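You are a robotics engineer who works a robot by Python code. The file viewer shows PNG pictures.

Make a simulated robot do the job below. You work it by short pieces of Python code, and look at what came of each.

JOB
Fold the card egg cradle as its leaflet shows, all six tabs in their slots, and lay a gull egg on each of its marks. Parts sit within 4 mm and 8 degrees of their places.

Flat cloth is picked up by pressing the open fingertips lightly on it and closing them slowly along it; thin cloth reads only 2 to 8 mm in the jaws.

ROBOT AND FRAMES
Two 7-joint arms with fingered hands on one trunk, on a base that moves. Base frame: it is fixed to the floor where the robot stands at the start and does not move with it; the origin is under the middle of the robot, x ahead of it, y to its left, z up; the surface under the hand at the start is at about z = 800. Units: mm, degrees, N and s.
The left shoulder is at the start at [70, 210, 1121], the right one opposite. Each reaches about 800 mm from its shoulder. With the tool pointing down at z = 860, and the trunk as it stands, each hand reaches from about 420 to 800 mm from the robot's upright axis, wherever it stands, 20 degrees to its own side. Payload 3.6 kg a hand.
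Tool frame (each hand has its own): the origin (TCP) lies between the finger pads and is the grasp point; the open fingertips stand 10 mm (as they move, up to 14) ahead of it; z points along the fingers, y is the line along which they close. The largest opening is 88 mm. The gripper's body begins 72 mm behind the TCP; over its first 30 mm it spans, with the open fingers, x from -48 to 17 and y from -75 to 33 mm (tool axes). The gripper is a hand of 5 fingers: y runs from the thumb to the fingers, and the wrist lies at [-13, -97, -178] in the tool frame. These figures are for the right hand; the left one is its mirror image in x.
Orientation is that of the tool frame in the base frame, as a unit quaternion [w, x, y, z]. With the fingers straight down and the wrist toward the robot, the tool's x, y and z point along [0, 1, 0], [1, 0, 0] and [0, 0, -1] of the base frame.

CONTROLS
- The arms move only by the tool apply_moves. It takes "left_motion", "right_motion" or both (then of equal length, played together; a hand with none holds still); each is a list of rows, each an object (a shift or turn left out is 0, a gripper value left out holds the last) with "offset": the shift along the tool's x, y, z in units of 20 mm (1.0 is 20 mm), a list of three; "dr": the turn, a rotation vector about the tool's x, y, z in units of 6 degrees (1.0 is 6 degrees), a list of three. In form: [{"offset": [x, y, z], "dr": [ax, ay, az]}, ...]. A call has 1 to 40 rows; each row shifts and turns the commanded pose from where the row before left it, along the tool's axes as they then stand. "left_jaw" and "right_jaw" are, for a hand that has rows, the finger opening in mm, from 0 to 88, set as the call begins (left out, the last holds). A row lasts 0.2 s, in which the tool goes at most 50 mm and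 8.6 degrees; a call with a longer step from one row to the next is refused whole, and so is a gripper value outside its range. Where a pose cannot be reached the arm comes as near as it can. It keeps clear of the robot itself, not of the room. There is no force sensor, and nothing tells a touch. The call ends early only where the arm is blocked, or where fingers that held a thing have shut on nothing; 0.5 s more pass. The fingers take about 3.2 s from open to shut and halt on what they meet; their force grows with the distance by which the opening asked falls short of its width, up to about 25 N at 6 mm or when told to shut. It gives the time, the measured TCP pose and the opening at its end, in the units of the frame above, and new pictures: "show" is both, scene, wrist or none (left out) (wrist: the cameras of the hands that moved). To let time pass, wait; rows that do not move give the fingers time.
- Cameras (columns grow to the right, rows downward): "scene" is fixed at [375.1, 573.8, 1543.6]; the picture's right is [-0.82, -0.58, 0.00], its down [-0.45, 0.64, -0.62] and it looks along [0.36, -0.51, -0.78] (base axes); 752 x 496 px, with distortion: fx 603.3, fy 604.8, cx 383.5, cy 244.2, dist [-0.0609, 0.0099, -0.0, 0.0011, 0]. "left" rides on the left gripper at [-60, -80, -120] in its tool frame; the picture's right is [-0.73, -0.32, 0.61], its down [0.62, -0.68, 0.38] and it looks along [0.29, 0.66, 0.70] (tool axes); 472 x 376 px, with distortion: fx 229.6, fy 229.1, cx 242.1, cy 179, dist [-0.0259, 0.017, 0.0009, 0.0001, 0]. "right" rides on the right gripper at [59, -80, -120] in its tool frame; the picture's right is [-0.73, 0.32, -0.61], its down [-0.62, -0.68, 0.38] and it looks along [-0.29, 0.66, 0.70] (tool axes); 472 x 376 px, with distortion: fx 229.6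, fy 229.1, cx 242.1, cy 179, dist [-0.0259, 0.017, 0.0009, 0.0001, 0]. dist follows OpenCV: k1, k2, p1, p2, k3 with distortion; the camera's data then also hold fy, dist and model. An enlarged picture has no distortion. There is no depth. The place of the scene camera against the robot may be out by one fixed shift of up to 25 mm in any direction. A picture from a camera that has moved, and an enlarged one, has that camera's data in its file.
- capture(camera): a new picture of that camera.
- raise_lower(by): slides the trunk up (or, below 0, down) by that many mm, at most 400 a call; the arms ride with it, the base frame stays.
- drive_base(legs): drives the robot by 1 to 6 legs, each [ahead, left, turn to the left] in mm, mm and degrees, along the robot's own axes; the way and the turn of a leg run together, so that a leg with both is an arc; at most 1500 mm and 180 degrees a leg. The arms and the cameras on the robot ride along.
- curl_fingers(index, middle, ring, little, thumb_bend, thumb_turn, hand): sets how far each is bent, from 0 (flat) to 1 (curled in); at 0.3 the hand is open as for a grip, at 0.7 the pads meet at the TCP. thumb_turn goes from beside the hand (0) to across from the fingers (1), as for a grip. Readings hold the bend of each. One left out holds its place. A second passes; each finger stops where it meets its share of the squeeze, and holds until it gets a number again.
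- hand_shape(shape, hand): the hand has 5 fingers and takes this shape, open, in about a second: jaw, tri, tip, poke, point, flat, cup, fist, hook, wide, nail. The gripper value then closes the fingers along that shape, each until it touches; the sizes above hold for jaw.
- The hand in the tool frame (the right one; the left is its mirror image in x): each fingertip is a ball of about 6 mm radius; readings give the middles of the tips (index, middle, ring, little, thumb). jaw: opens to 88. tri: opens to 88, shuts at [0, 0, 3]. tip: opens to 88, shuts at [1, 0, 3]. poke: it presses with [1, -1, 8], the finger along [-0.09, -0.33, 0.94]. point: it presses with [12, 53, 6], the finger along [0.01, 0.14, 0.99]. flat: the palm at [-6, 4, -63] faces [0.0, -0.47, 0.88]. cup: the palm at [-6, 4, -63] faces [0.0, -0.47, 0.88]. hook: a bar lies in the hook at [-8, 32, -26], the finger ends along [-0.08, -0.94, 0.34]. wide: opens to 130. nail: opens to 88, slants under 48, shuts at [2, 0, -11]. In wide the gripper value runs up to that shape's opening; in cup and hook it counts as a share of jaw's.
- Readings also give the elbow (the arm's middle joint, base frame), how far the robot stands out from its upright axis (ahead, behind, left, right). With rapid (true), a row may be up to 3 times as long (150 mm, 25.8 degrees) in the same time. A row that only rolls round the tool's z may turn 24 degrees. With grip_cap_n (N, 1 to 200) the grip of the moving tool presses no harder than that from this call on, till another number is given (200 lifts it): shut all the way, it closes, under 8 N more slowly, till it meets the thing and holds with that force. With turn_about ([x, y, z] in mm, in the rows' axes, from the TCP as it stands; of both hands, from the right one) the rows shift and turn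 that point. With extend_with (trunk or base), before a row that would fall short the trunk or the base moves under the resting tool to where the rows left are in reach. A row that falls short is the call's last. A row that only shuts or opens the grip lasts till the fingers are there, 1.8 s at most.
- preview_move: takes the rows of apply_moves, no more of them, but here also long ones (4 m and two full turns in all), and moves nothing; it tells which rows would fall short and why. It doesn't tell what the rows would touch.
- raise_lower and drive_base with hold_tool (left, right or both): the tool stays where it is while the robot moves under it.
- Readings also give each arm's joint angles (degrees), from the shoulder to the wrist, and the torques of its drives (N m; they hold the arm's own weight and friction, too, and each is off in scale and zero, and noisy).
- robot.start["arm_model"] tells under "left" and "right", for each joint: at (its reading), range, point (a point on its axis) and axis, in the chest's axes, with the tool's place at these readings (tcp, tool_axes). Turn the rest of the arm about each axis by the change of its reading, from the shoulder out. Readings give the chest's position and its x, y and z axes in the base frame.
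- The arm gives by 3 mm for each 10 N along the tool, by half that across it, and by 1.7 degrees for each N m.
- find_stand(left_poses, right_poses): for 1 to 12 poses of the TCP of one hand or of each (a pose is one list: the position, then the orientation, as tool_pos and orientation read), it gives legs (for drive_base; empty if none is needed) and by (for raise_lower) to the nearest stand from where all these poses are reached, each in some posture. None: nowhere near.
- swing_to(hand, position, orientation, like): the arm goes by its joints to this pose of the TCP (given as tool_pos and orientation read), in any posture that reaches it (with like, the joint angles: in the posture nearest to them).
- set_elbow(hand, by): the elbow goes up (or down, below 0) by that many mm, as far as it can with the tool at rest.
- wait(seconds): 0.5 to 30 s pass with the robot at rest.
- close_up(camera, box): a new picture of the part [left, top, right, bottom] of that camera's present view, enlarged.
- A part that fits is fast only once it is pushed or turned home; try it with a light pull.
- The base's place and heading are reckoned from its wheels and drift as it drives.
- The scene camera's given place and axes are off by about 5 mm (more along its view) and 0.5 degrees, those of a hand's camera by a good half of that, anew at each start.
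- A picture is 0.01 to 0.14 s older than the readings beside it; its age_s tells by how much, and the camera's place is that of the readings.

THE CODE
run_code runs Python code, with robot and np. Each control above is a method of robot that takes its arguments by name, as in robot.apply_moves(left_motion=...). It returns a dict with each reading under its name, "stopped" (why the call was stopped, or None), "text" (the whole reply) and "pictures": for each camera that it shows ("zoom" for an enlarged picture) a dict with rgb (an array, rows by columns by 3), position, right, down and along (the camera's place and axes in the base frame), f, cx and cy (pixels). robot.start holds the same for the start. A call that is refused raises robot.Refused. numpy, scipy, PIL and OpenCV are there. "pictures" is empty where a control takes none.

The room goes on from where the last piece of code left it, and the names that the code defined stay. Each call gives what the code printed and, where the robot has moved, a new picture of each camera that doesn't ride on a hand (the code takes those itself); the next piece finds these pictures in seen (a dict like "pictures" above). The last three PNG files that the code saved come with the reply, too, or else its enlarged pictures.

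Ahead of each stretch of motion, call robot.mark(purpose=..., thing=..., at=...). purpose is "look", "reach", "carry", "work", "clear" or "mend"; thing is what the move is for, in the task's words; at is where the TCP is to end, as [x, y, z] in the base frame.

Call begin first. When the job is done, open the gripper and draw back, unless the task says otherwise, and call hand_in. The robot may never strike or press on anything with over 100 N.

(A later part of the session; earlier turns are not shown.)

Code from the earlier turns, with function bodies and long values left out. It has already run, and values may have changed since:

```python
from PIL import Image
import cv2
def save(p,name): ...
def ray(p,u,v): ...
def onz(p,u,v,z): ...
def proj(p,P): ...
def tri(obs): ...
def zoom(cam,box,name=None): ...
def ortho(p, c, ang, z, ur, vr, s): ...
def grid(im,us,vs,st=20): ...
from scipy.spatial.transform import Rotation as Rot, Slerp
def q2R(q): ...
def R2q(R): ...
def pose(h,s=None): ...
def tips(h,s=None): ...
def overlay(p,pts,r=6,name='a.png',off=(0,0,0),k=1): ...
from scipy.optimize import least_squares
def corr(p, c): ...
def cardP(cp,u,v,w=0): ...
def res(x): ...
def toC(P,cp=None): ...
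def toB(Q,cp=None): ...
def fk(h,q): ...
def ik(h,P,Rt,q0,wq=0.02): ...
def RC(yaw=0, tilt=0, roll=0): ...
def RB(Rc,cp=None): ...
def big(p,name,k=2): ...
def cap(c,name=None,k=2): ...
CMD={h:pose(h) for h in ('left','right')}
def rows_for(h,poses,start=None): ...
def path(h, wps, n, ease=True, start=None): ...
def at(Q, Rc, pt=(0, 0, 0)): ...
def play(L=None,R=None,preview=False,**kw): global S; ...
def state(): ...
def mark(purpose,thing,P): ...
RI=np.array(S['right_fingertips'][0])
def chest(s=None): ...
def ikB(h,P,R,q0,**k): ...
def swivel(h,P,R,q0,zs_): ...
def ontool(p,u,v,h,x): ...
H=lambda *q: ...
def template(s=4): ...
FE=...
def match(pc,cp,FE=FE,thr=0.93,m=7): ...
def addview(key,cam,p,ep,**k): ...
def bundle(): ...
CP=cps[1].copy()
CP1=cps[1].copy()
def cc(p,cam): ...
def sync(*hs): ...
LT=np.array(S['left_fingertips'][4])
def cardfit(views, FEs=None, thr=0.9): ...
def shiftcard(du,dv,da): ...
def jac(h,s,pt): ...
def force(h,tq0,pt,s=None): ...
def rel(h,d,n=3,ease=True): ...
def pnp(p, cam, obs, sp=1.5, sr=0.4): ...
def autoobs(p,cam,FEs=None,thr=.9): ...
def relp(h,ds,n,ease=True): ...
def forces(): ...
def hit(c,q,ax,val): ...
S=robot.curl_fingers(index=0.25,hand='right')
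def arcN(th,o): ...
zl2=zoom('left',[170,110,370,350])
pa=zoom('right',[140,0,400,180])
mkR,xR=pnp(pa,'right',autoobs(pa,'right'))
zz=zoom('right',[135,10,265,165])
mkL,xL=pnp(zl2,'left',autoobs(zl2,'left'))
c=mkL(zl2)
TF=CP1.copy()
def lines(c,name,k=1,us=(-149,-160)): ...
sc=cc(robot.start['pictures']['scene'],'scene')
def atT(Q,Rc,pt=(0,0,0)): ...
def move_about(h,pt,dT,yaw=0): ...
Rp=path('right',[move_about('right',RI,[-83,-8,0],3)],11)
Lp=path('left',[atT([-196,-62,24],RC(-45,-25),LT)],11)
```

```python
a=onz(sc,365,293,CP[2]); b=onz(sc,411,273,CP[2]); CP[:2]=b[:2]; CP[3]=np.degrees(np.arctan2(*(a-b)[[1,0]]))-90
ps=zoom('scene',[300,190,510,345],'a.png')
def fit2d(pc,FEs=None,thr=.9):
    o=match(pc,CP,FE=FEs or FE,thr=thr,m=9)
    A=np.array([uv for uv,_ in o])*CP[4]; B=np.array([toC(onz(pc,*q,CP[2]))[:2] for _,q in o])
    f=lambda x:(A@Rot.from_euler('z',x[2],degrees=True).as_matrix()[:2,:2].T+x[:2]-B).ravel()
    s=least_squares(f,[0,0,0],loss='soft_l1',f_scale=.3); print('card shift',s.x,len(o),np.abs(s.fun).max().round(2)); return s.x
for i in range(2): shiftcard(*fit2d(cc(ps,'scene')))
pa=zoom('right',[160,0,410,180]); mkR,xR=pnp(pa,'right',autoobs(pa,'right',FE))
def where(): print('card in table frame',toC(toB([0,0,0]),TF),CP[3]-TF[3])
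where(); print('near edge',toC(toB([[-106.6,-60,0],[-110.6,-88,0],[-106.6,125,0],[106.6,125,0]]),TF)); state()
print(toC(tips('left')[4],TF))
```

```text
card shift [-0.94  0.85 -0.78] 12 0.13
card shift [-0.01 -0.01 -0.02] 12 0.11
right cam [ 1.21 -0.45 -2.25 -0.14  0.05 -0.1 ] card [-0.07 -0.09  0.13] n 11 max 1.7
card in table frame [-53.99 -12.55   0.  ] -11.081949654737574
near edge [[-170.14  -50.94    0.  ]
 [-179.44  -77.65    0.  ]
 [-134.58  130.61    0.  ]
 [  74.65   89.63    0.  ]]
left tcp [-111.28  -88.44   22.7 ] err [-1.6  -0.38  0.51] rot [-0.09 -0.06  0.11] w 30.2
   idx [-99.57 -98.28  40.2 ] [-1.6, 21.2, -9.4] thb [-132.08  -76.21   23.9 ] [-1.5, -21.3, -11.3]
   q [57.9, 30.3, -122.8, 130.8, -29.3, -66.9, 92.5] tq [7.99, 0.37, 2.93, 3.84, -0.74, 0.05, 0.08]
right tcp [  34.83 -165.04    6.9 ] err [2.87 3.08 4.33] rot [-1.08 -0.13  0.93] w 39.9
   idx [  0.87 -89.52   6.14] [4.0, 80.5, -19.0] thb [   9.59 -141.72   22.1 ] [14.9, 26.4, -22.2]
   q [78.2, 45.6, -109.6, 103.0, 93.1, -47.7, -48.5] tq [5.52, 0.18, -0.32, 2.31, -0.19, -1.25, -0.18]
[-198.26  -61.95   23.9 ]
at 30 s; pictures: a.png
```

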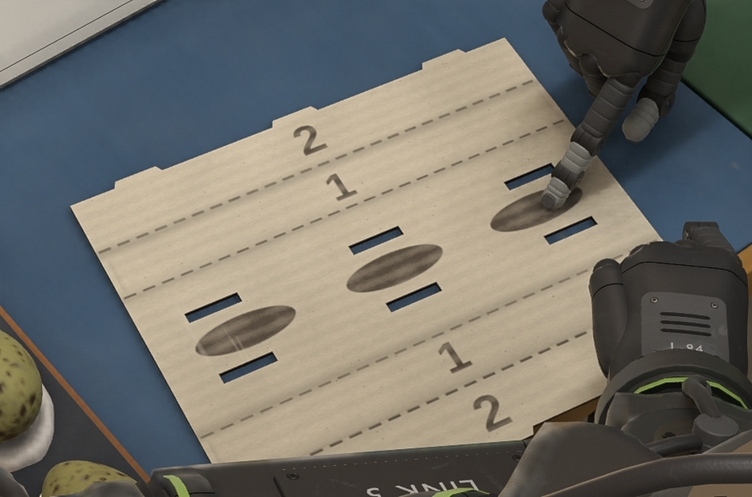

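```python
def nudge(h,d):
    p,R=CMD[h]; CMD[h]=(p+toB(d)-toB([0,0,0]),R)
nudge('left',[-1.8,0,0.1])
LT=np.array([-1.1,-21.1,-11.5])
def pushN(th,d,v,off=7.7):
    t=np.radians(th); return [-43-d*np.cos(t)-off*np.sin(t),v,1.2+d*np.sin(t)-off*np.cos(t)]
Lp=path('left',[at([-127,-81,-2],RC(-34,-25),LT),at([-119,-84,-7.5],RC(-34,-25),LT),at([-106,-85,-7],RC(-34,-25),LT)],7)
Lp+=[at(pushN(th,d,-85),RC(y,t),LT) for th,d,y,t in((4,61,-34,-25),(11,59,-33,-24),(20,57,-31,-22),(30,56,-29,-20),(40,56,-27,-18),(50,56,-25,-16),(59,56,-23,-14),(65,56,-22,-13))]
mark('work','near wall of the card',Lp[-1][0])
play(Lp); forces()
pl=cap('left','a.png');pr=cap('right','b.png')
```

```text
left tcp [-52.04 -93.3   42.2 ] err [-0.27 -0.64 -0.04] rot [ 0.07 -0.05  0.12] w 30.9
   idx [ -35.55 -100.97   58.27] [-0.9, 21.3, -11.6] thb [-74.79 -85.02  48.34] [-0.9, -22.2, -11.4]
   q [64.6, 22.5, -111.3, 126.4, 1.4, -75.2, 89.1] tq [12.69, -0.44, 5.5, 1.99, -1.23, -0.42, -0.04]
right tcp [  34.52 -165.31    6.9 ] err [2.57 2.8  4.33] rot [-1.08 -0.13  0.93] w 39.9
   idx [  0.56 -89.79   6.14] [4.0, 80.5, -19.0] thb [   9.29 -142.     22.1 ] [14.9, 26.4, -22.2]
   q [78.2, 45.6, -109.6, 103.0, 93.1, -47.7, -48.5] tq [5.68, 0.55, 0.18, 1.9, -0.25, -1.31, -0.16]
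force on left [-0.64 -0.67 -5.96] right [ 4.85  1.13 10.65]
at 33 s; pictures: scene, a.png, b.png
```

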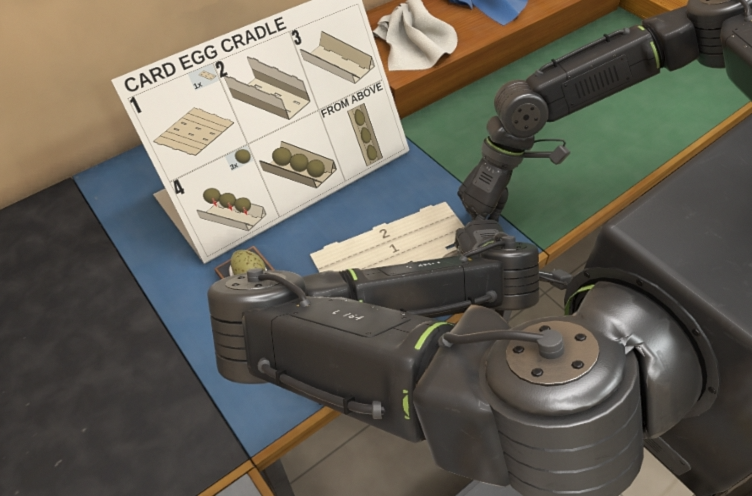

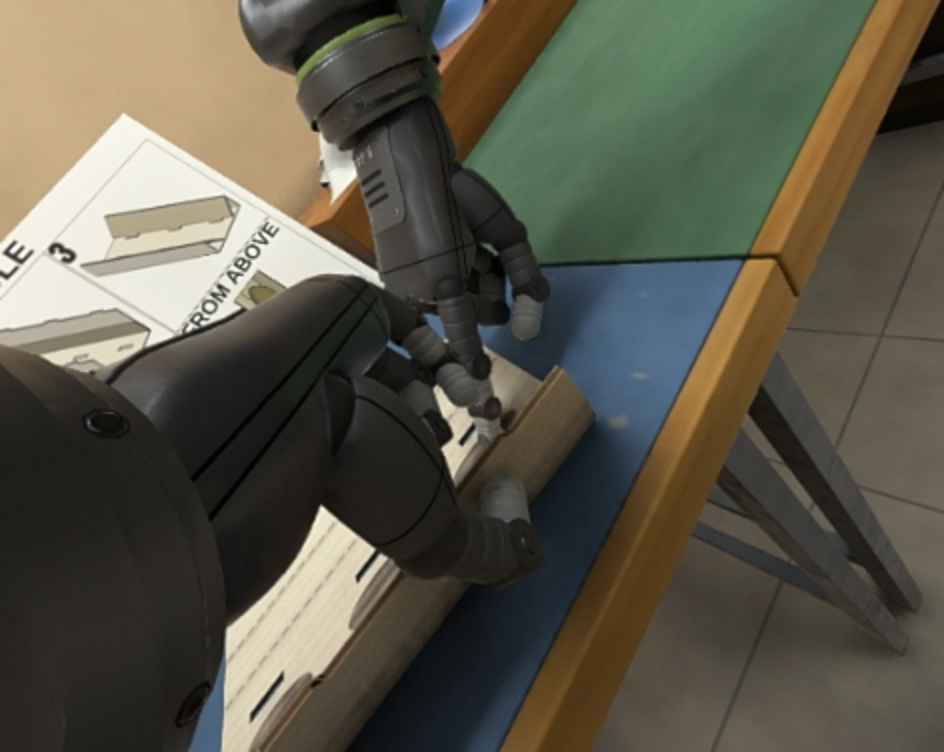

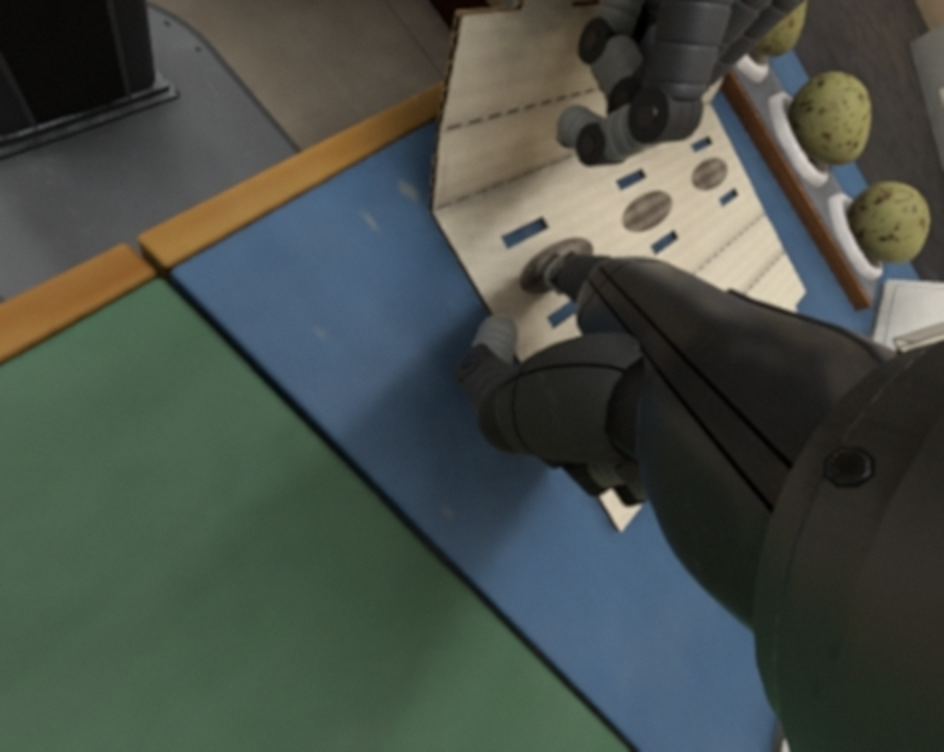

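```python
pa=zoom('right',[210,30,410,180]); mkR,xR=pnp(pa,'right',autoobs(pa,'right'))
zz=zoom('right',[185,0,305,125]); big(zz,'a.png')
zl2=zoom('left',[215,165,315,265]); big(zl2,'b.png')
def endview(c,v=-125,name='c.png',ur=(-110,60),wr=(-10,80),s=6):
    us=np.arange(ur[0],ur[1],1/s); ws=np.arange(wr[1],wr[0],-1/s); uu,ww=np.meshgrid(us,ws)
    q=proj(c,toB(np.stack([uu,0*uu+v,ww],-1)).reshape(-1,3)).reshape(uu.shape+(2,)).astype(np.float32)
    im=cv2.remap(np.ascontiguousarray(c['rgb']),q[...,0],q[...,1],cv2.INTER_CUBIC)
    im=np.clip(255*(im/255.)**.75,0,255).astype(np.uint8)
    for u in range(-110,111,10):
        for w in range(0,81,10):
            cv2.circle(im,(int((u-ur[0])*s),int((wr[1]-w)*s)),1,(255,0,0),-1)
            if u==ur[0]+10: cv2.putText(im,str(w),(0,int((wr[1]-w)*s)+4),0,.4,(255,0,0))
        cv2.putText(im,str(u),(int((u-ur[0])*s)-10,im.shape[0]-4),0,.4,(255,0,0))
    if name: Image.fromarray(im).save(name)
    return im
endview(mkR(zz),ur=(-100,20),s=8)
```

```text
right cam [ 0.7  -0.26 -1.17  0.09  0.12  0.03] card [-0.52 -0.16  0.19] n 7 max 0.7
at 33 s; pictures: a.png, b.png, c.png
```

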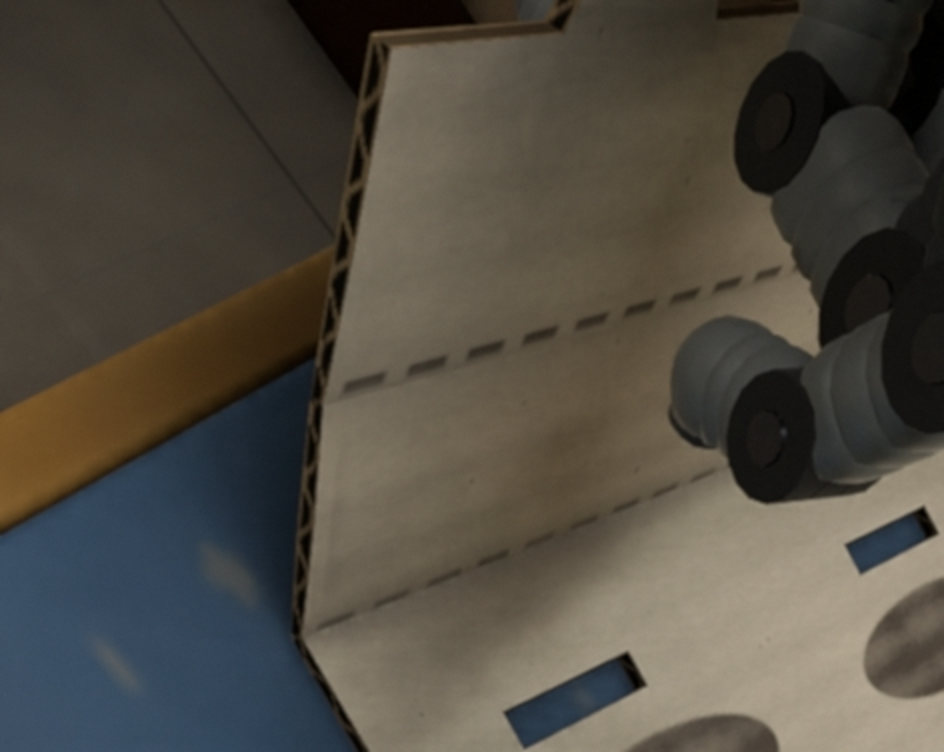

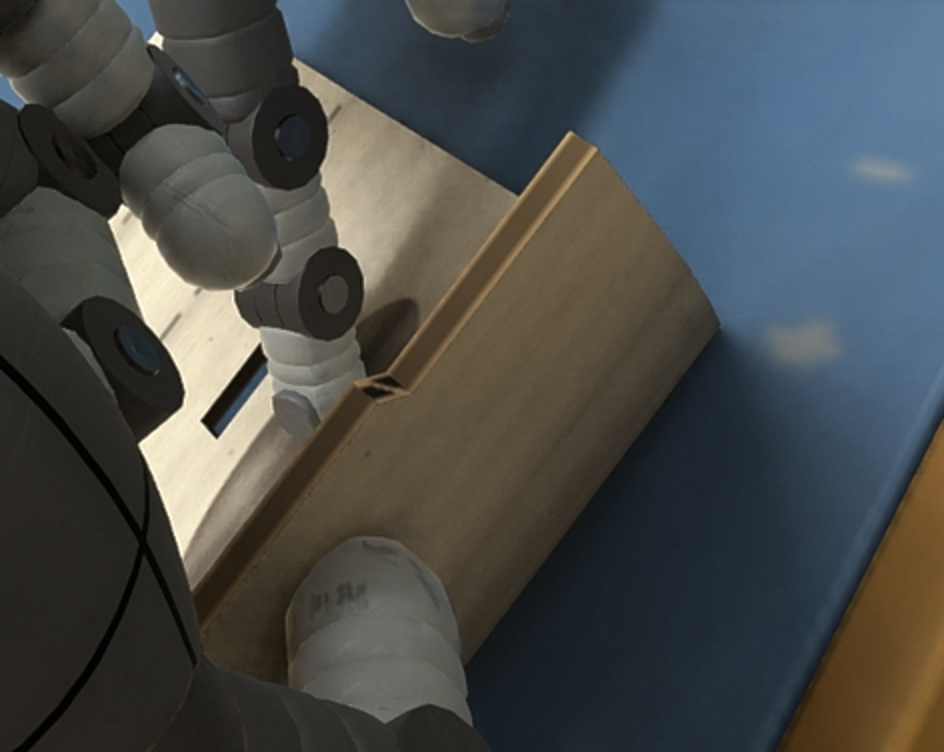

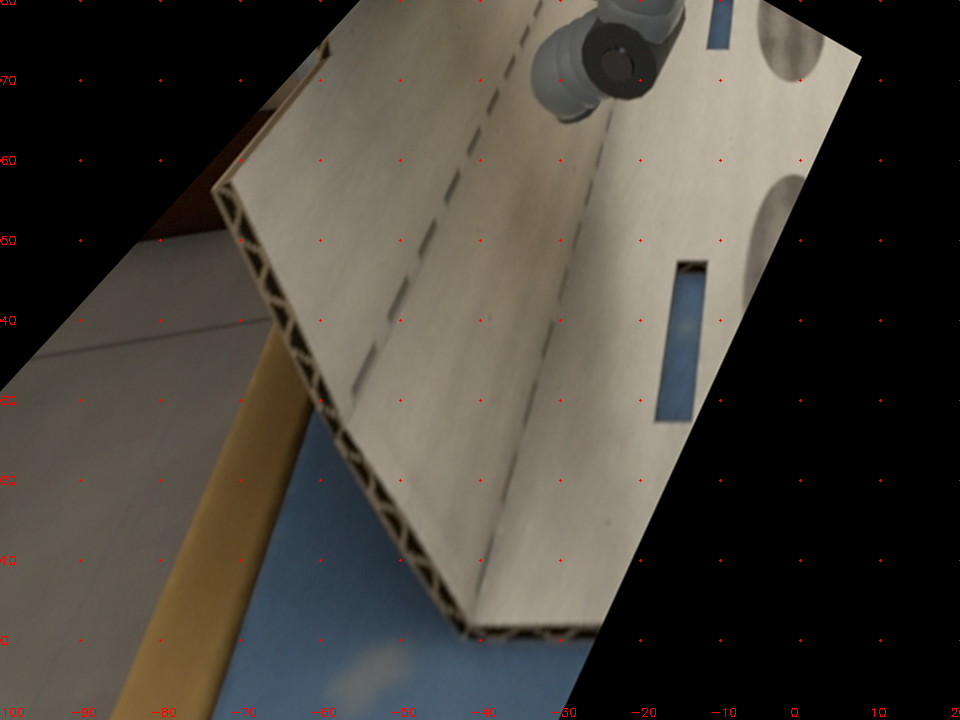

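```python
Lp=[at(pushN(th,d,-85),RC(y,t),LT) for th,d,y,t in((71,56,-21,-12),(81,55.7,-19.5,-11),(92,55.4,-18,-10),(103,55.2,-17,-9),(113,55,-16,-8),(120,55,-15,-7),(122,55,-15,-7))]
mark('work','near wall of the card',Lp[-1][0])
play(Lp); forces()
pl=cap('left','a.png')
zz=zoom('right',[200,0,350,140]); big(zz,'b.png')
endview(mkR(zz),ur=(-80,40),s=8)
```

```text
left tcp [  2.14 -90.2   43.7 ] err [ 0.66 -0.48  0.62] rot [ 0.01 -0.05  0.37] w 29.8
   idx [ 20.92 -96.29  57.81] [-0.9, 21.3, -11.6] thb [-18.63 -85.11  53.67] [-0.6, -20.0, -12.5]
   q [68.2, 19.0, -105.4, 116.4, 16.3, -73.5, 86.8] tq [12.66, -0.85, 4.9, 1.48, -0.95, 0.08, 0.05]
right tcp [  34.48 -165.23    6.9 ] err [2.52 2.89 4.33] rot [-1.08 -0.13  0.93] w 39.9
   idx [  0.51 -89.71   6.14] [4.0, 80.5, -19.0] thb [   9.24 -141.91   22.1 ] [14.9, 26.4, -22.2]
   q [78.2, 45.6, -109.6, 103.0, 93.1, -47.7, -48.5] tq [5.98, 0.57, -0.16, 1.81, -0.21, -1.24, -0.14]
force on left [-1.29  2.13 -2.54] right [ 4.8   0.83 10.94]
at 35 s; pictures: scene, a.png, b.png, c.png
```

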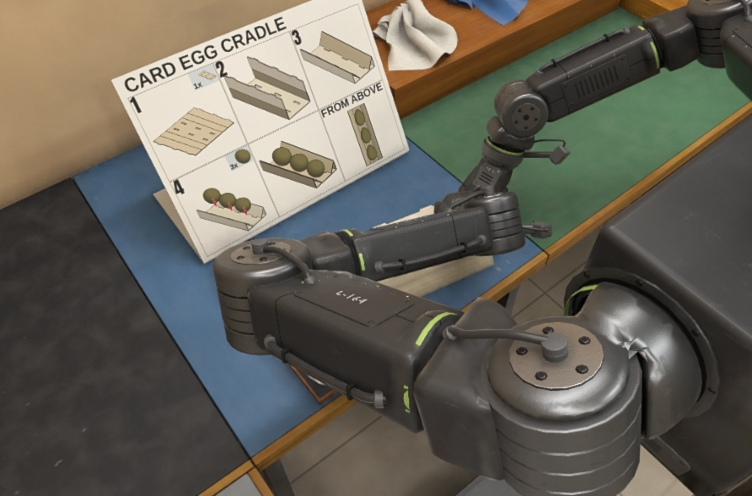

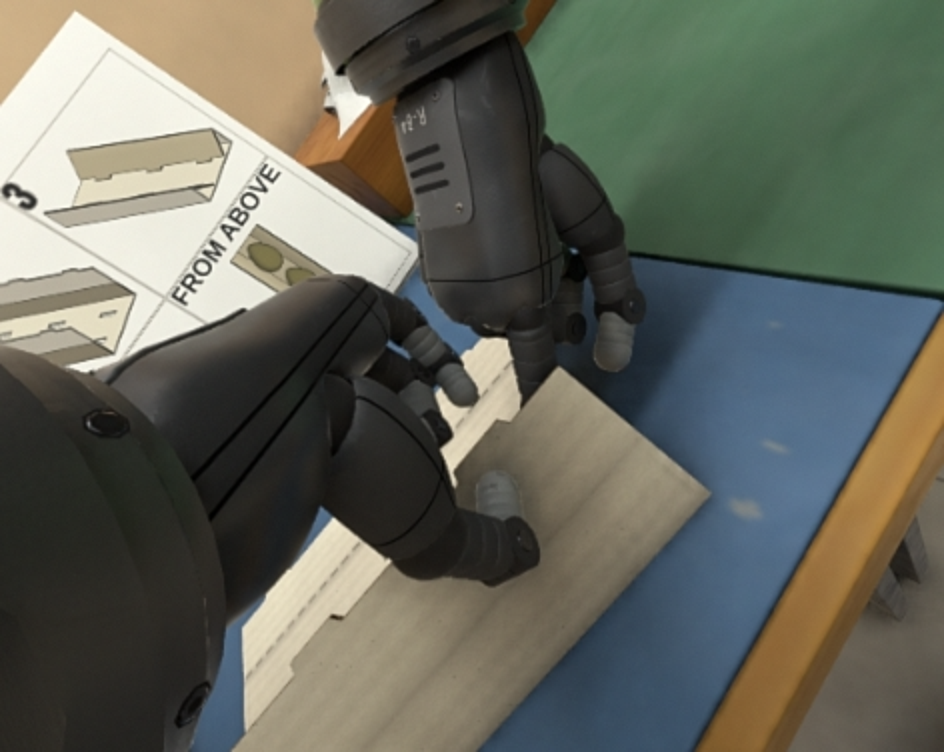

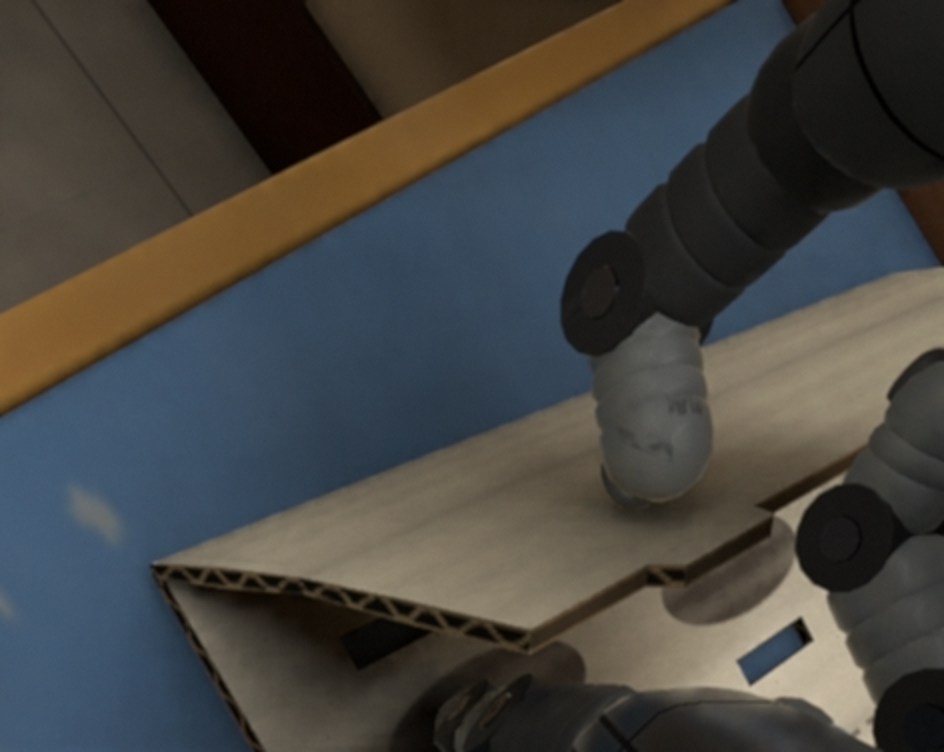

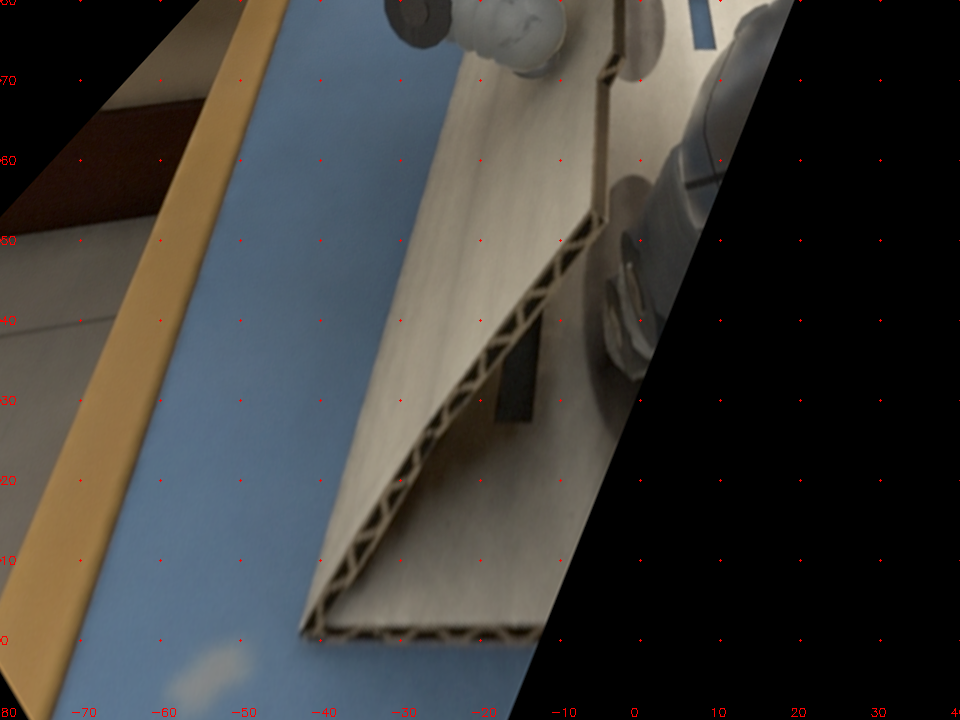

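```python
LI=np.array([-0.2,48.0,2.1])
def RF(yaw,tilt): return Rot.from_euler('y',tilt,degrees=True).as_matrix()@RC(yaw,0)
Lp=path('left',[at([-14,-88,56],RC(-14,-5)),at([-6,-86,88],RC(-13,-2)),at([40,-84,90],RC(-11,2)),at([119,-88,50],RF(-10,4),LI),at([121,-88,13],RF(-10,4),LI)],15)
p,R=CMD['right']; Rp=path('right',[(p,R)],4)+rel('right',[14,0,0],11)
mark('reach','far edge of the card',Lp[-1][0])
play(Lp,Rp,left_jaw=88); forces()
pl=cap('left','a.png')
pa=zoom('right',[200,0,410,180]); big(pa,'b.png'); mkR,xR=pnp(pa,'right',autoobs(pa,'right'))
zz=zoom('right',[200,0,350,140])
endview(mkR(zz),ur=(-80,40),s=8)
```

```text
left tcp [ 74.82 -80.12  19.2 ] err [ 0.79 -0.65  0.81] rot [-0.05  0.04  0.28] w 82.7
   idx [123.4  -89.38  13.94] [-0.4, 49.7, 1.9] thb [ 25.61 -71.08  21.9 ] [0.1, -50.1, 0.7]
   q [72.7, 12.8, -104.1, 93.8, 37.5, -62.1, 77.5] tq [13.58, -1.7, 4.7, 1.16, -0.49, 0.16, 0.12]
right tcp [  44.03 -164.41    6.6 ] err [-1.93  3.71  4.03] rot [-0.72 -0.15  0.01] w 40.7
   idx [  2.35 -91.42   7.13] [10.8, 80.7, -20.9] thb [  18.44 -141.38   21.66] [14.9, 26.4, -22.2]
   q [77.9, 44.5, -108.7, 100.0, 95.2, -49.1, -51.7] tq [9.44, 1.61, 1.71, -0.8, -1.0, -0.52, -0.01]
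force on left [-0.25  2.04 -3.28] right [-1.68  2.01  8.93]
right cam [ 0.59 -0.24 -0.99  0.05  0.18 -0.01] card [ 0.3  -0.23  0.25] n 7 max 1.3
at 39 s; pictures: scene, a.png, b.png, c.png
```

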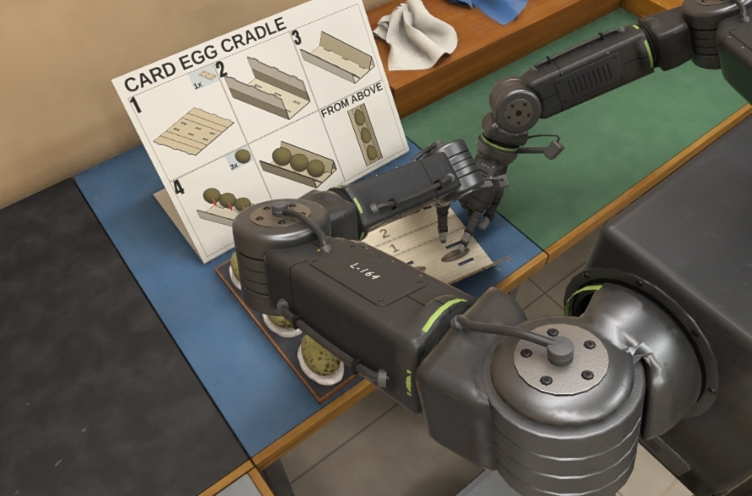

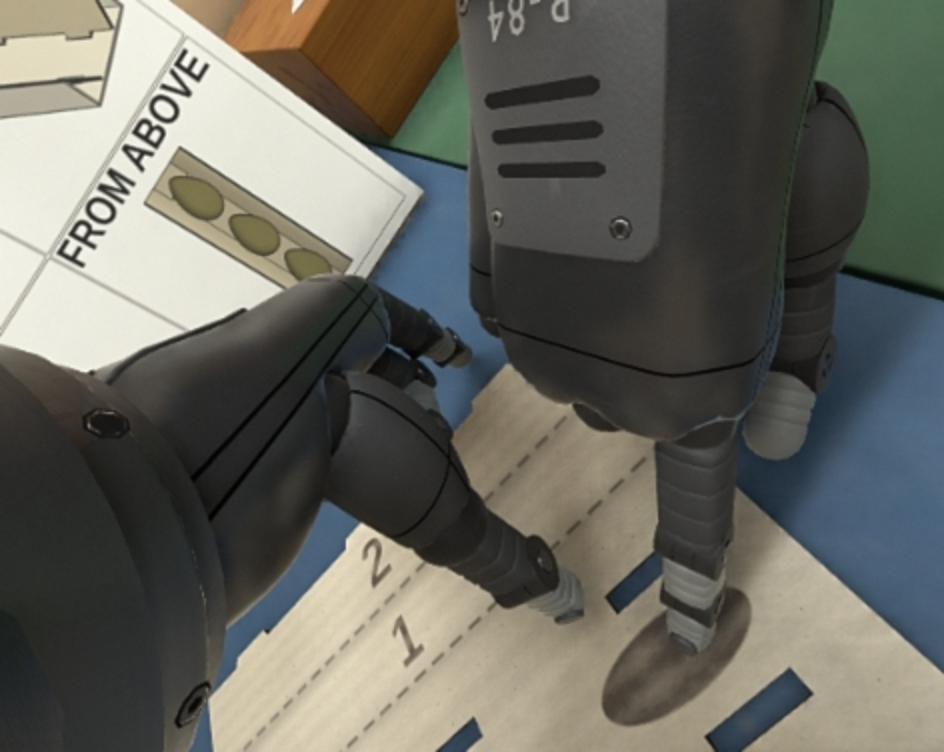

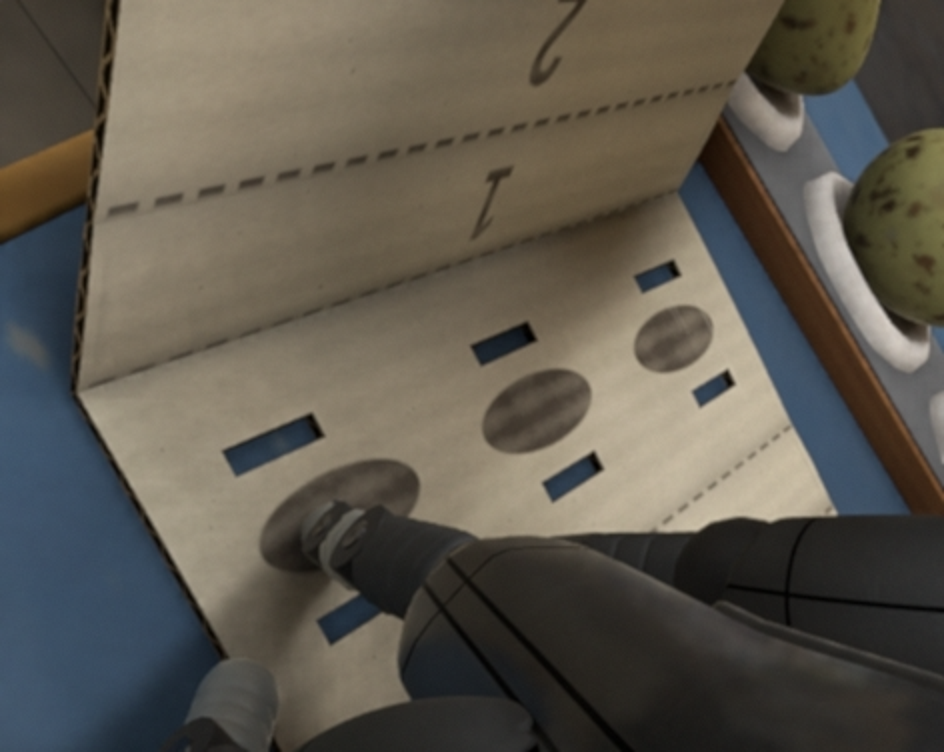

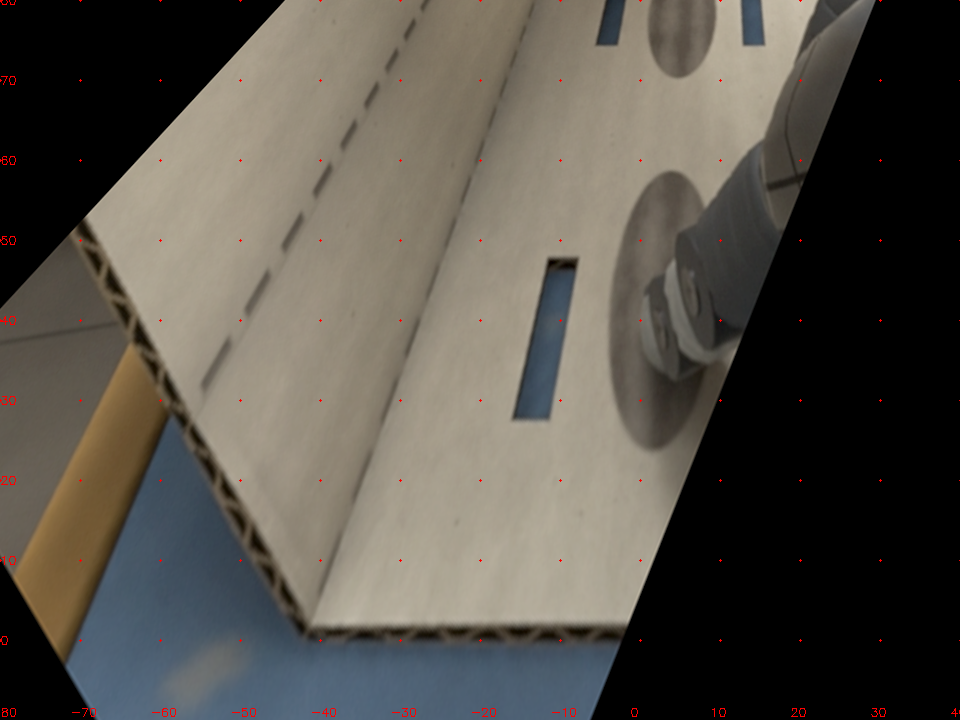

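```python
def rot_about(h,C,Rw):
    p,R=CMD[h]; return C+Rw@(p-C),Rw@R
C=tips('right')[0]; Rw=Rot.from_euler('z',-31,degrees=True).as_matrix()
Rp=path('right',[rot_about('right',C,Rw)],7)
LI=np.array([-0.3,49.0,2.0])
nudge('left',[.7,-.5,.7])
Lp=path('left',[at([118,-57,8.5],RF(-10,4),LI)],7)
mark('reach','far edge of the card',Lp[-1][0])
play(Lp,Rp); forces()
pl=cap('left','a.png'); pr=cap('right','b.png')
pa=zoom('right',[170,30,380,190]); mkR,xR=pnp(pa,'right',autoobs(pa,'right'))
pb=zoom('left',[200,150,440,376]); mkL,xL=pnp(pb,'left',autoobs(pb,'left',FE))
zi=zoom('left',[205,150,275,215]); big(zi,'c.png')
```

```text
left tcp [ 71.75 -47.14  12.4 ] err [ 1.7   1.05 -1.46] rot [-0.05  0.04  0.28] w 82.7
   idx [120.34 -56.4    7.14] [-0.4, 49.7, 1.9] thb [ 22.54 -38.11  15.1 ] [0.1, -50.1, 0.7]
   q [73.2, 18.1, -105.9, 97.3, 36.3, -59.7, 77.7] tq [13.61, -1.16, 4.81, 1.49, -0.42, 0.09, 0.06]
right tcp [  -1.45 -174.41    5.6 ] err [-1.67  5.21  3.03] rot [-1.21 -0.22 -0.23] w 40.7
   idx [  0.58 -90.31   7.01] [10.3, 80.8, -21.1] thb [ -11.68 -141.67   20.92] [14.9, 26.4, -22.2]
   q [76.3, 52.8, -111.4, 116.8, 65.6, -42.6, 1.1] tq [6.05, 2.41, 0.76, 0.52, -0.14, -1.3, -0.02]
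force on left [ 0.81  1.22 -4.57] right [ 1.19  1.11 10.42]
right cam [ 0.24 -0.13 -0.38  0.07  0.11  0.01] card [ 0.47 -1.37  0.05] n 4 max 0.4
left cam [-0.73 -0.43 -0.96 -0.04 -0.13  0.09] card [-0.15 -0.34  0.05] n 2 max 0.2
at 41 s; pictures: scene, a.png, b.png, c.png
```

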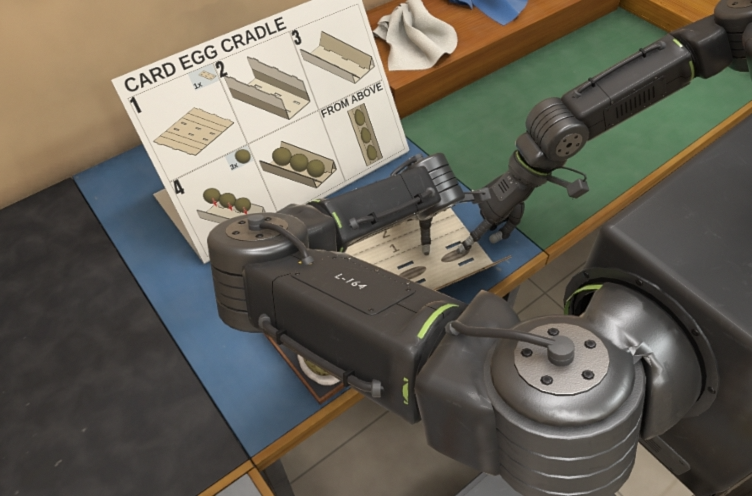

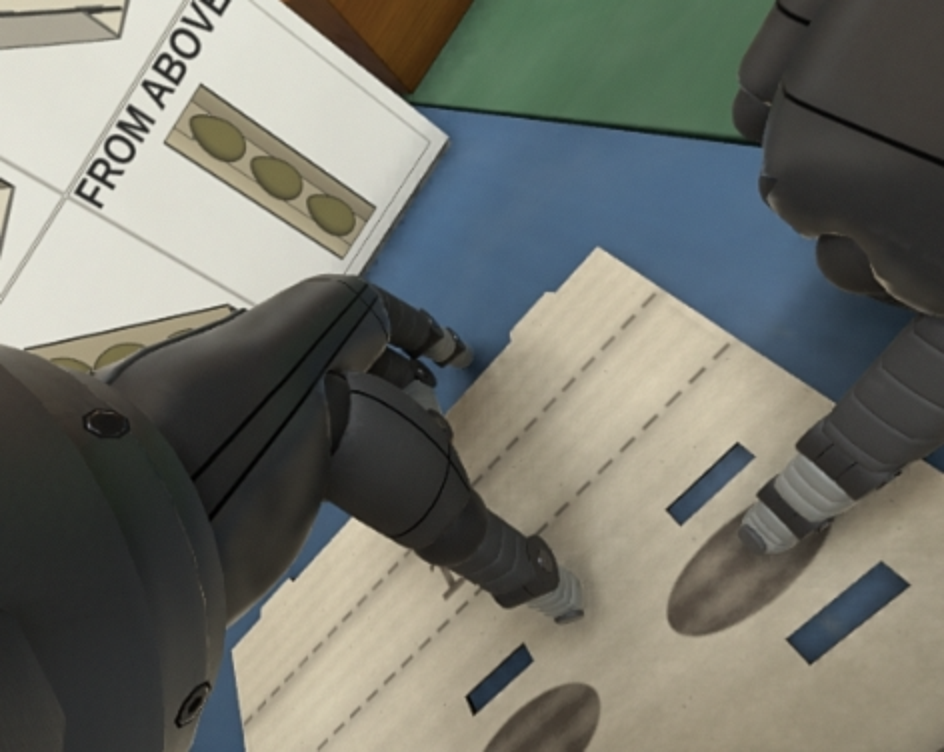

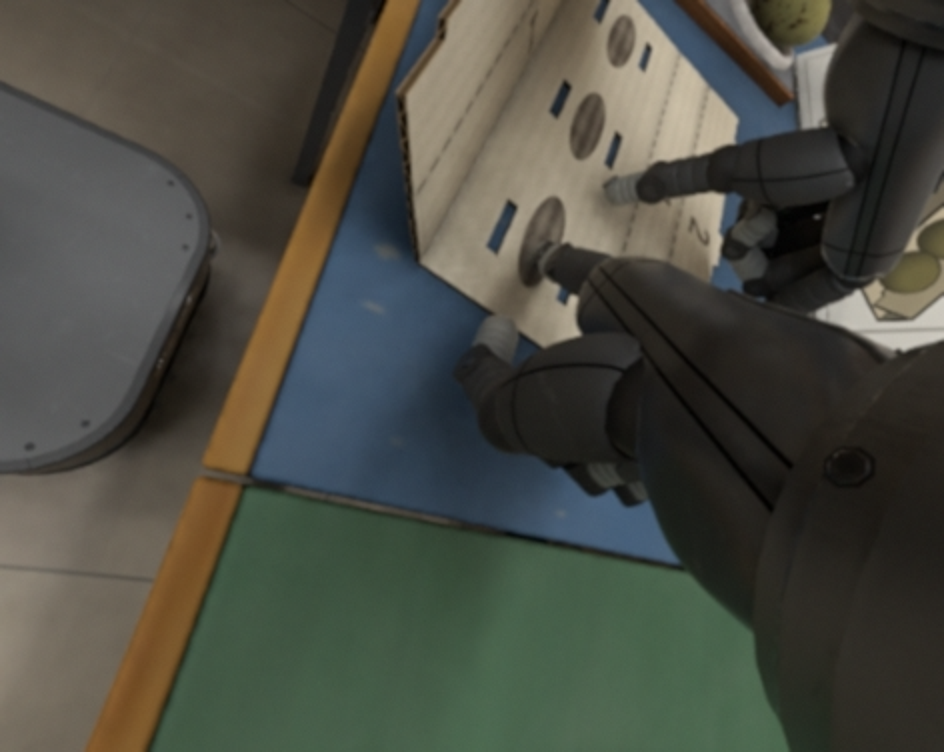

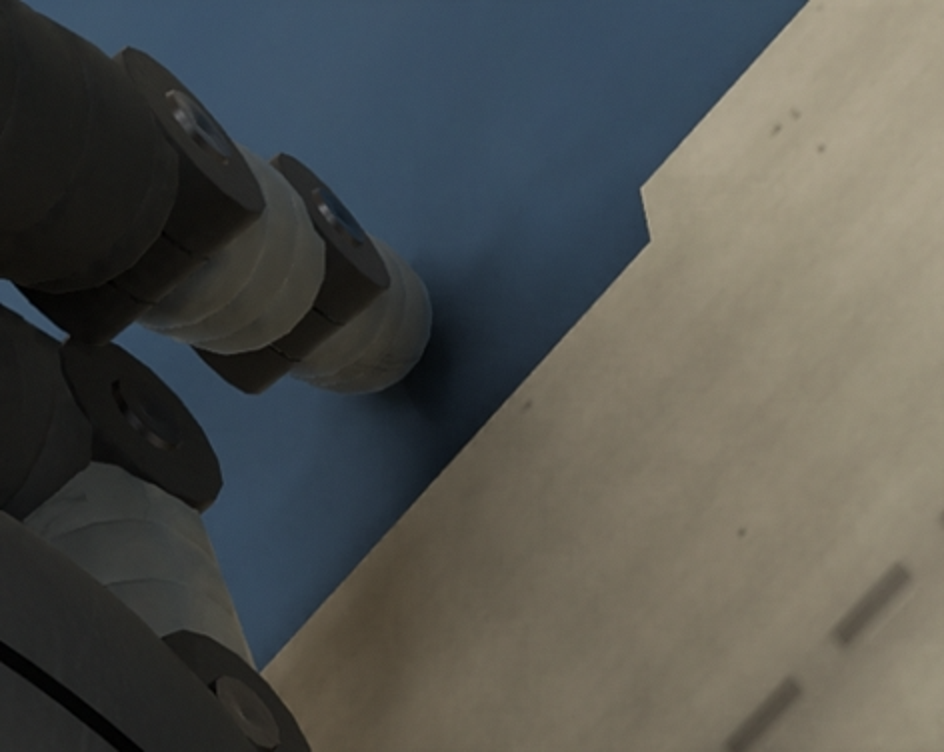

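```python
c=mkL(zi); o,d=ray(c,*H(357,320)); dist=np.linalg.norm(tips('left')[0]-cc(zi,'left')['position']); print('index vs card',toC(o+d*dist),'edge',hit(c,H(500,406),2,2))
v0=-57
Lp=[at([u,v0,w],RF(-10,4),LI) for u,w in((114.5,6),(110,5.2),(106,5.2),(103.5,5.2))]
Lp+=[at([u,v0,w],RF(-10,t),LI) for u,w,t in((103.2,5.2,8),(103,5.2,14),(103,5.4,20),(103,5.8,26),(103,6.4,32),(103,7.2,37),(103,9,40))]
def arcF(th,o):
    t=np.radians(th); return [42+64.2*np.cos(t)+5.85-o,v0,2.2+64.2*np.sin(t)-2*np.sin(t)]
Lp+=[at(arcF(th,o),RF(-10,40),LI) for th,o in((11,8.6),(17,8.8),(24,9),(32,9),(40,9),(48,8.5),(54,8))]
play(Lp,preview=True)
mark('work','far wall of the card',Lp[-1][0])
play(Lp); forces()
pl=cap('left','a.png'); pr=cap('right','b.png'); zi=zoom('left',[205,150,275,215]); big(zi,'c.png')
```

```text
index vs card [118.31 -55.63   6.5 ] edge [106.52 -58.79   2.  ]
every row is in reach
left fingertips at the last pose, as now bent (base frame): [[676.0, 13.0, 851.0], [674.0, 33.0, 915.0], [683.0, 44.0, 920.0], [691.0, 49.0, 925.0], [619.0, 64.0, 915.0]]
left tcp [ 41.99 -46.89  84.1 ] err [ 0.05  1.3  -0.94] rot [-0.09  0.4  -0.08] w 78.8
   idx [ 73.92 -55.67  52.83] [-1.0, 45.4, 3.5] thb [  2.47 -38.56 115.59] [-0.5, -51.2, 1.2]
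   q [85.6, 11.0, -104.1, 79.5, 94.4, -71.5, 48.2] tq [15.82, -0.33, 5.07, 0.33, 0.11, -0.02, 0.02]
right tcp [  -1.24 -176.91    5.7 ] err [-1.47  2.71  3.13] rot [-1.22 -0.22 -0.26] w 40.3
   idx [ -1.63 -92.33   6.37] [12.7, 81.1, -20.4] thb [ -11.49 -144.18   21.03] [14.9, 26.4, -22.2]
   q [76.3, 52.9, -111.4, 116.9, 65.7, -42.6, 0.8] tq [6.52, 1.59, 1.01, 0.19, -0.2, -1.01, 0.03]
force on left [-1.13  0.97 -8.41] right [ 0.19 -1.18 11.76]
at 45 s; pictures: scene, a.png, b.png, c.png
```

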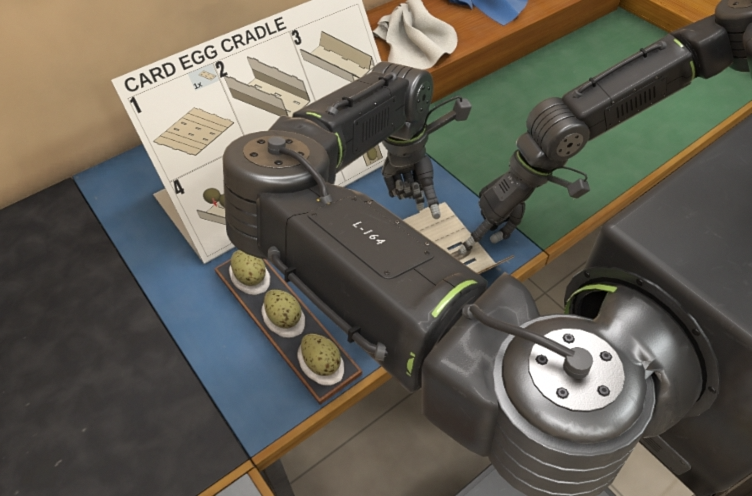

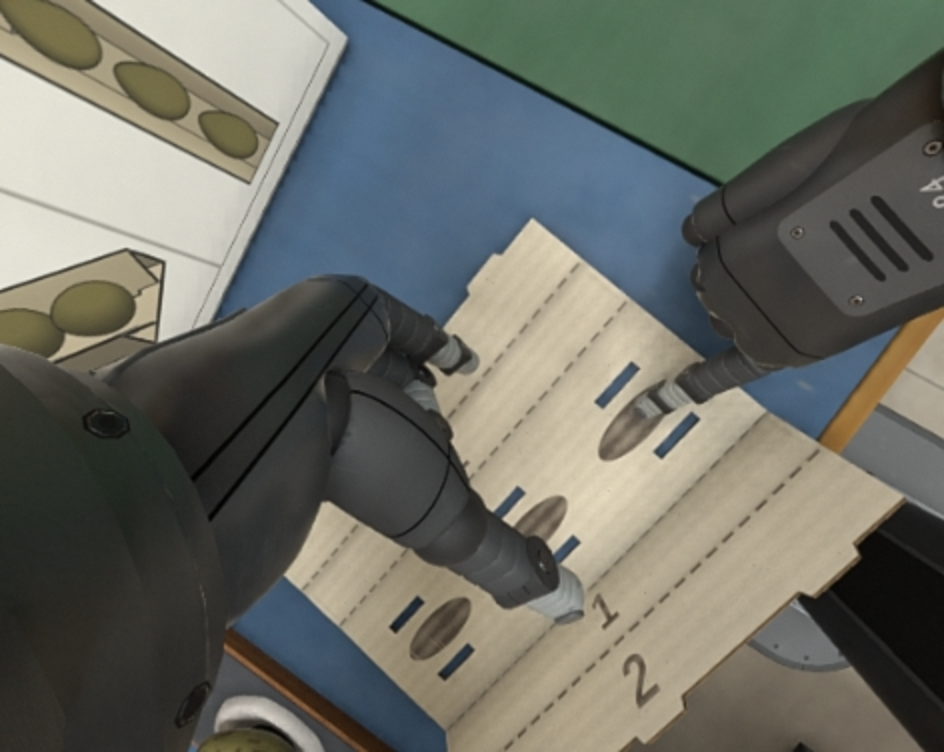

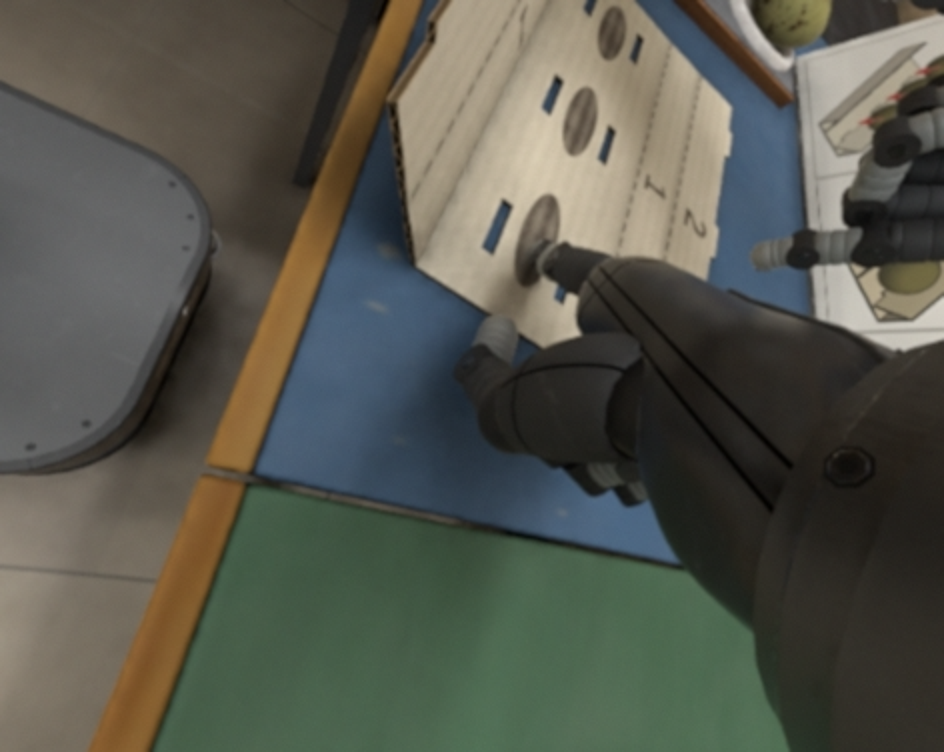

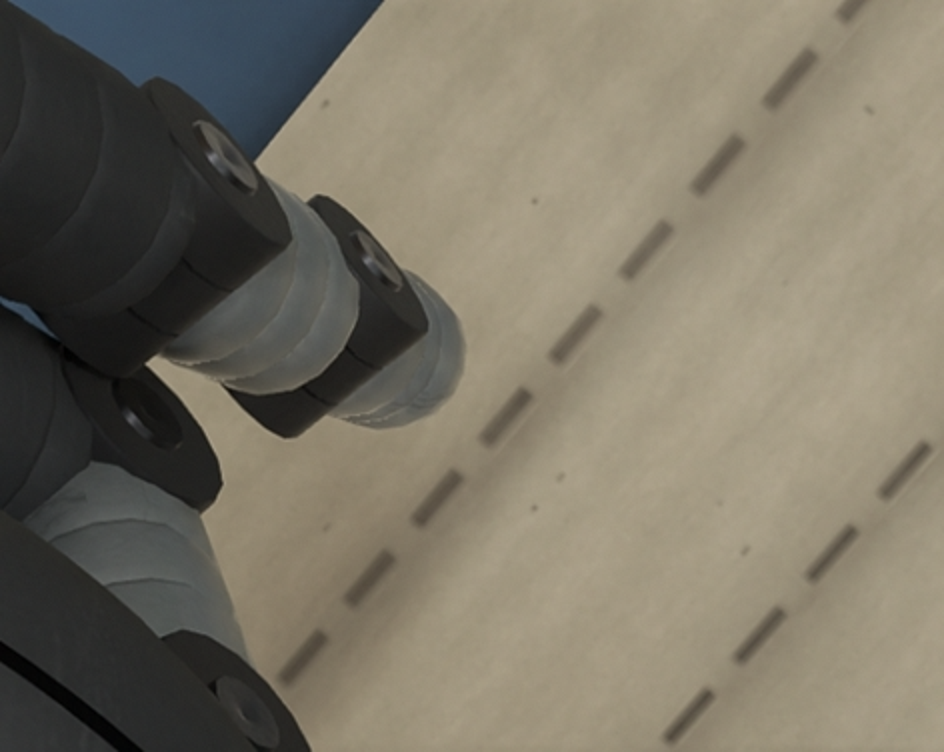

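```python
pb=zoom('left',[140,100,440,376]); mkL,xL=pnp(pb,'left',autoobs(pb,'left'))
shiftcard(*xL[6:]); where()
mkL,xL=pnp(pb,'left',autoobs(pb,'left'))
pa=zoom('right',[230,0,380,170]); mkR,xR=pnp(pa,'right',autoobs(pa,'right'))
za=zoom('right',[310,20,390,145]); big(za,'a.png')
zb=zoom('left',[225,100,335,180]); big(zb,'b.png')
HG=42.0; WL=30.6; FL=33.6; TB=37.6; TH=2.2
def prof(sg,t1,t2,d,off=0):
    # point d along the flap from crease 2; off>0 toward the printed (inner) face
    a,b=np.radians(t1),np.radians(t1+t2)
    u=HG+WL*np.cos(a)+d*np.cos(b)-off*np.sin(b); w=0.9+WL*np.sin(a)+d*np.sin(b)+off*np.cos(b)
    return np.array([sg*u,w])
def P3(uw,v): return np.array([uw[0],v,uw[1]])
for t in (0,3,6): print(t,proj(mkR(za),toB(P3(prof(1,t,0,FL+.4,1.1),125)))*2+.5,proj(mkL(zb),toB(P3(prof(1,t,0,FL+.4,1.1),-125)))*2+.5)
zz=zoom('right',[170,0,290,160]); endview(mkR(zz),ur=(-100,20),s=8)
```

```text
left cam [-0.2  -0.02 -0.32 -0.02 -0.01  0.03] card [-6.07 -2.78  1.85] n 2 max 0.2
card in table frame [-60.48 -14.11   0.  ] -9.232080964751415
left cam [-0.13  0.04 -0.7  -0.08 -0.09  0.01] card [-0.4   0.31  0.2 ] n 5 max 0.4
right cam [ 0.22 -0.09 -0.37  0.09  0.09  0.03] card [0.39 0.09 0.3 ] n 5 max 0.4
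0 [[560.67 207.47]] [[345.99 109.39]]
3 [[574.26 197.41]] [[344.52 103.41]]
6 [[587.6  186.67]] [[344.19  98.24]]
at 49 s; pictures: a.png, b.png, c.png
```

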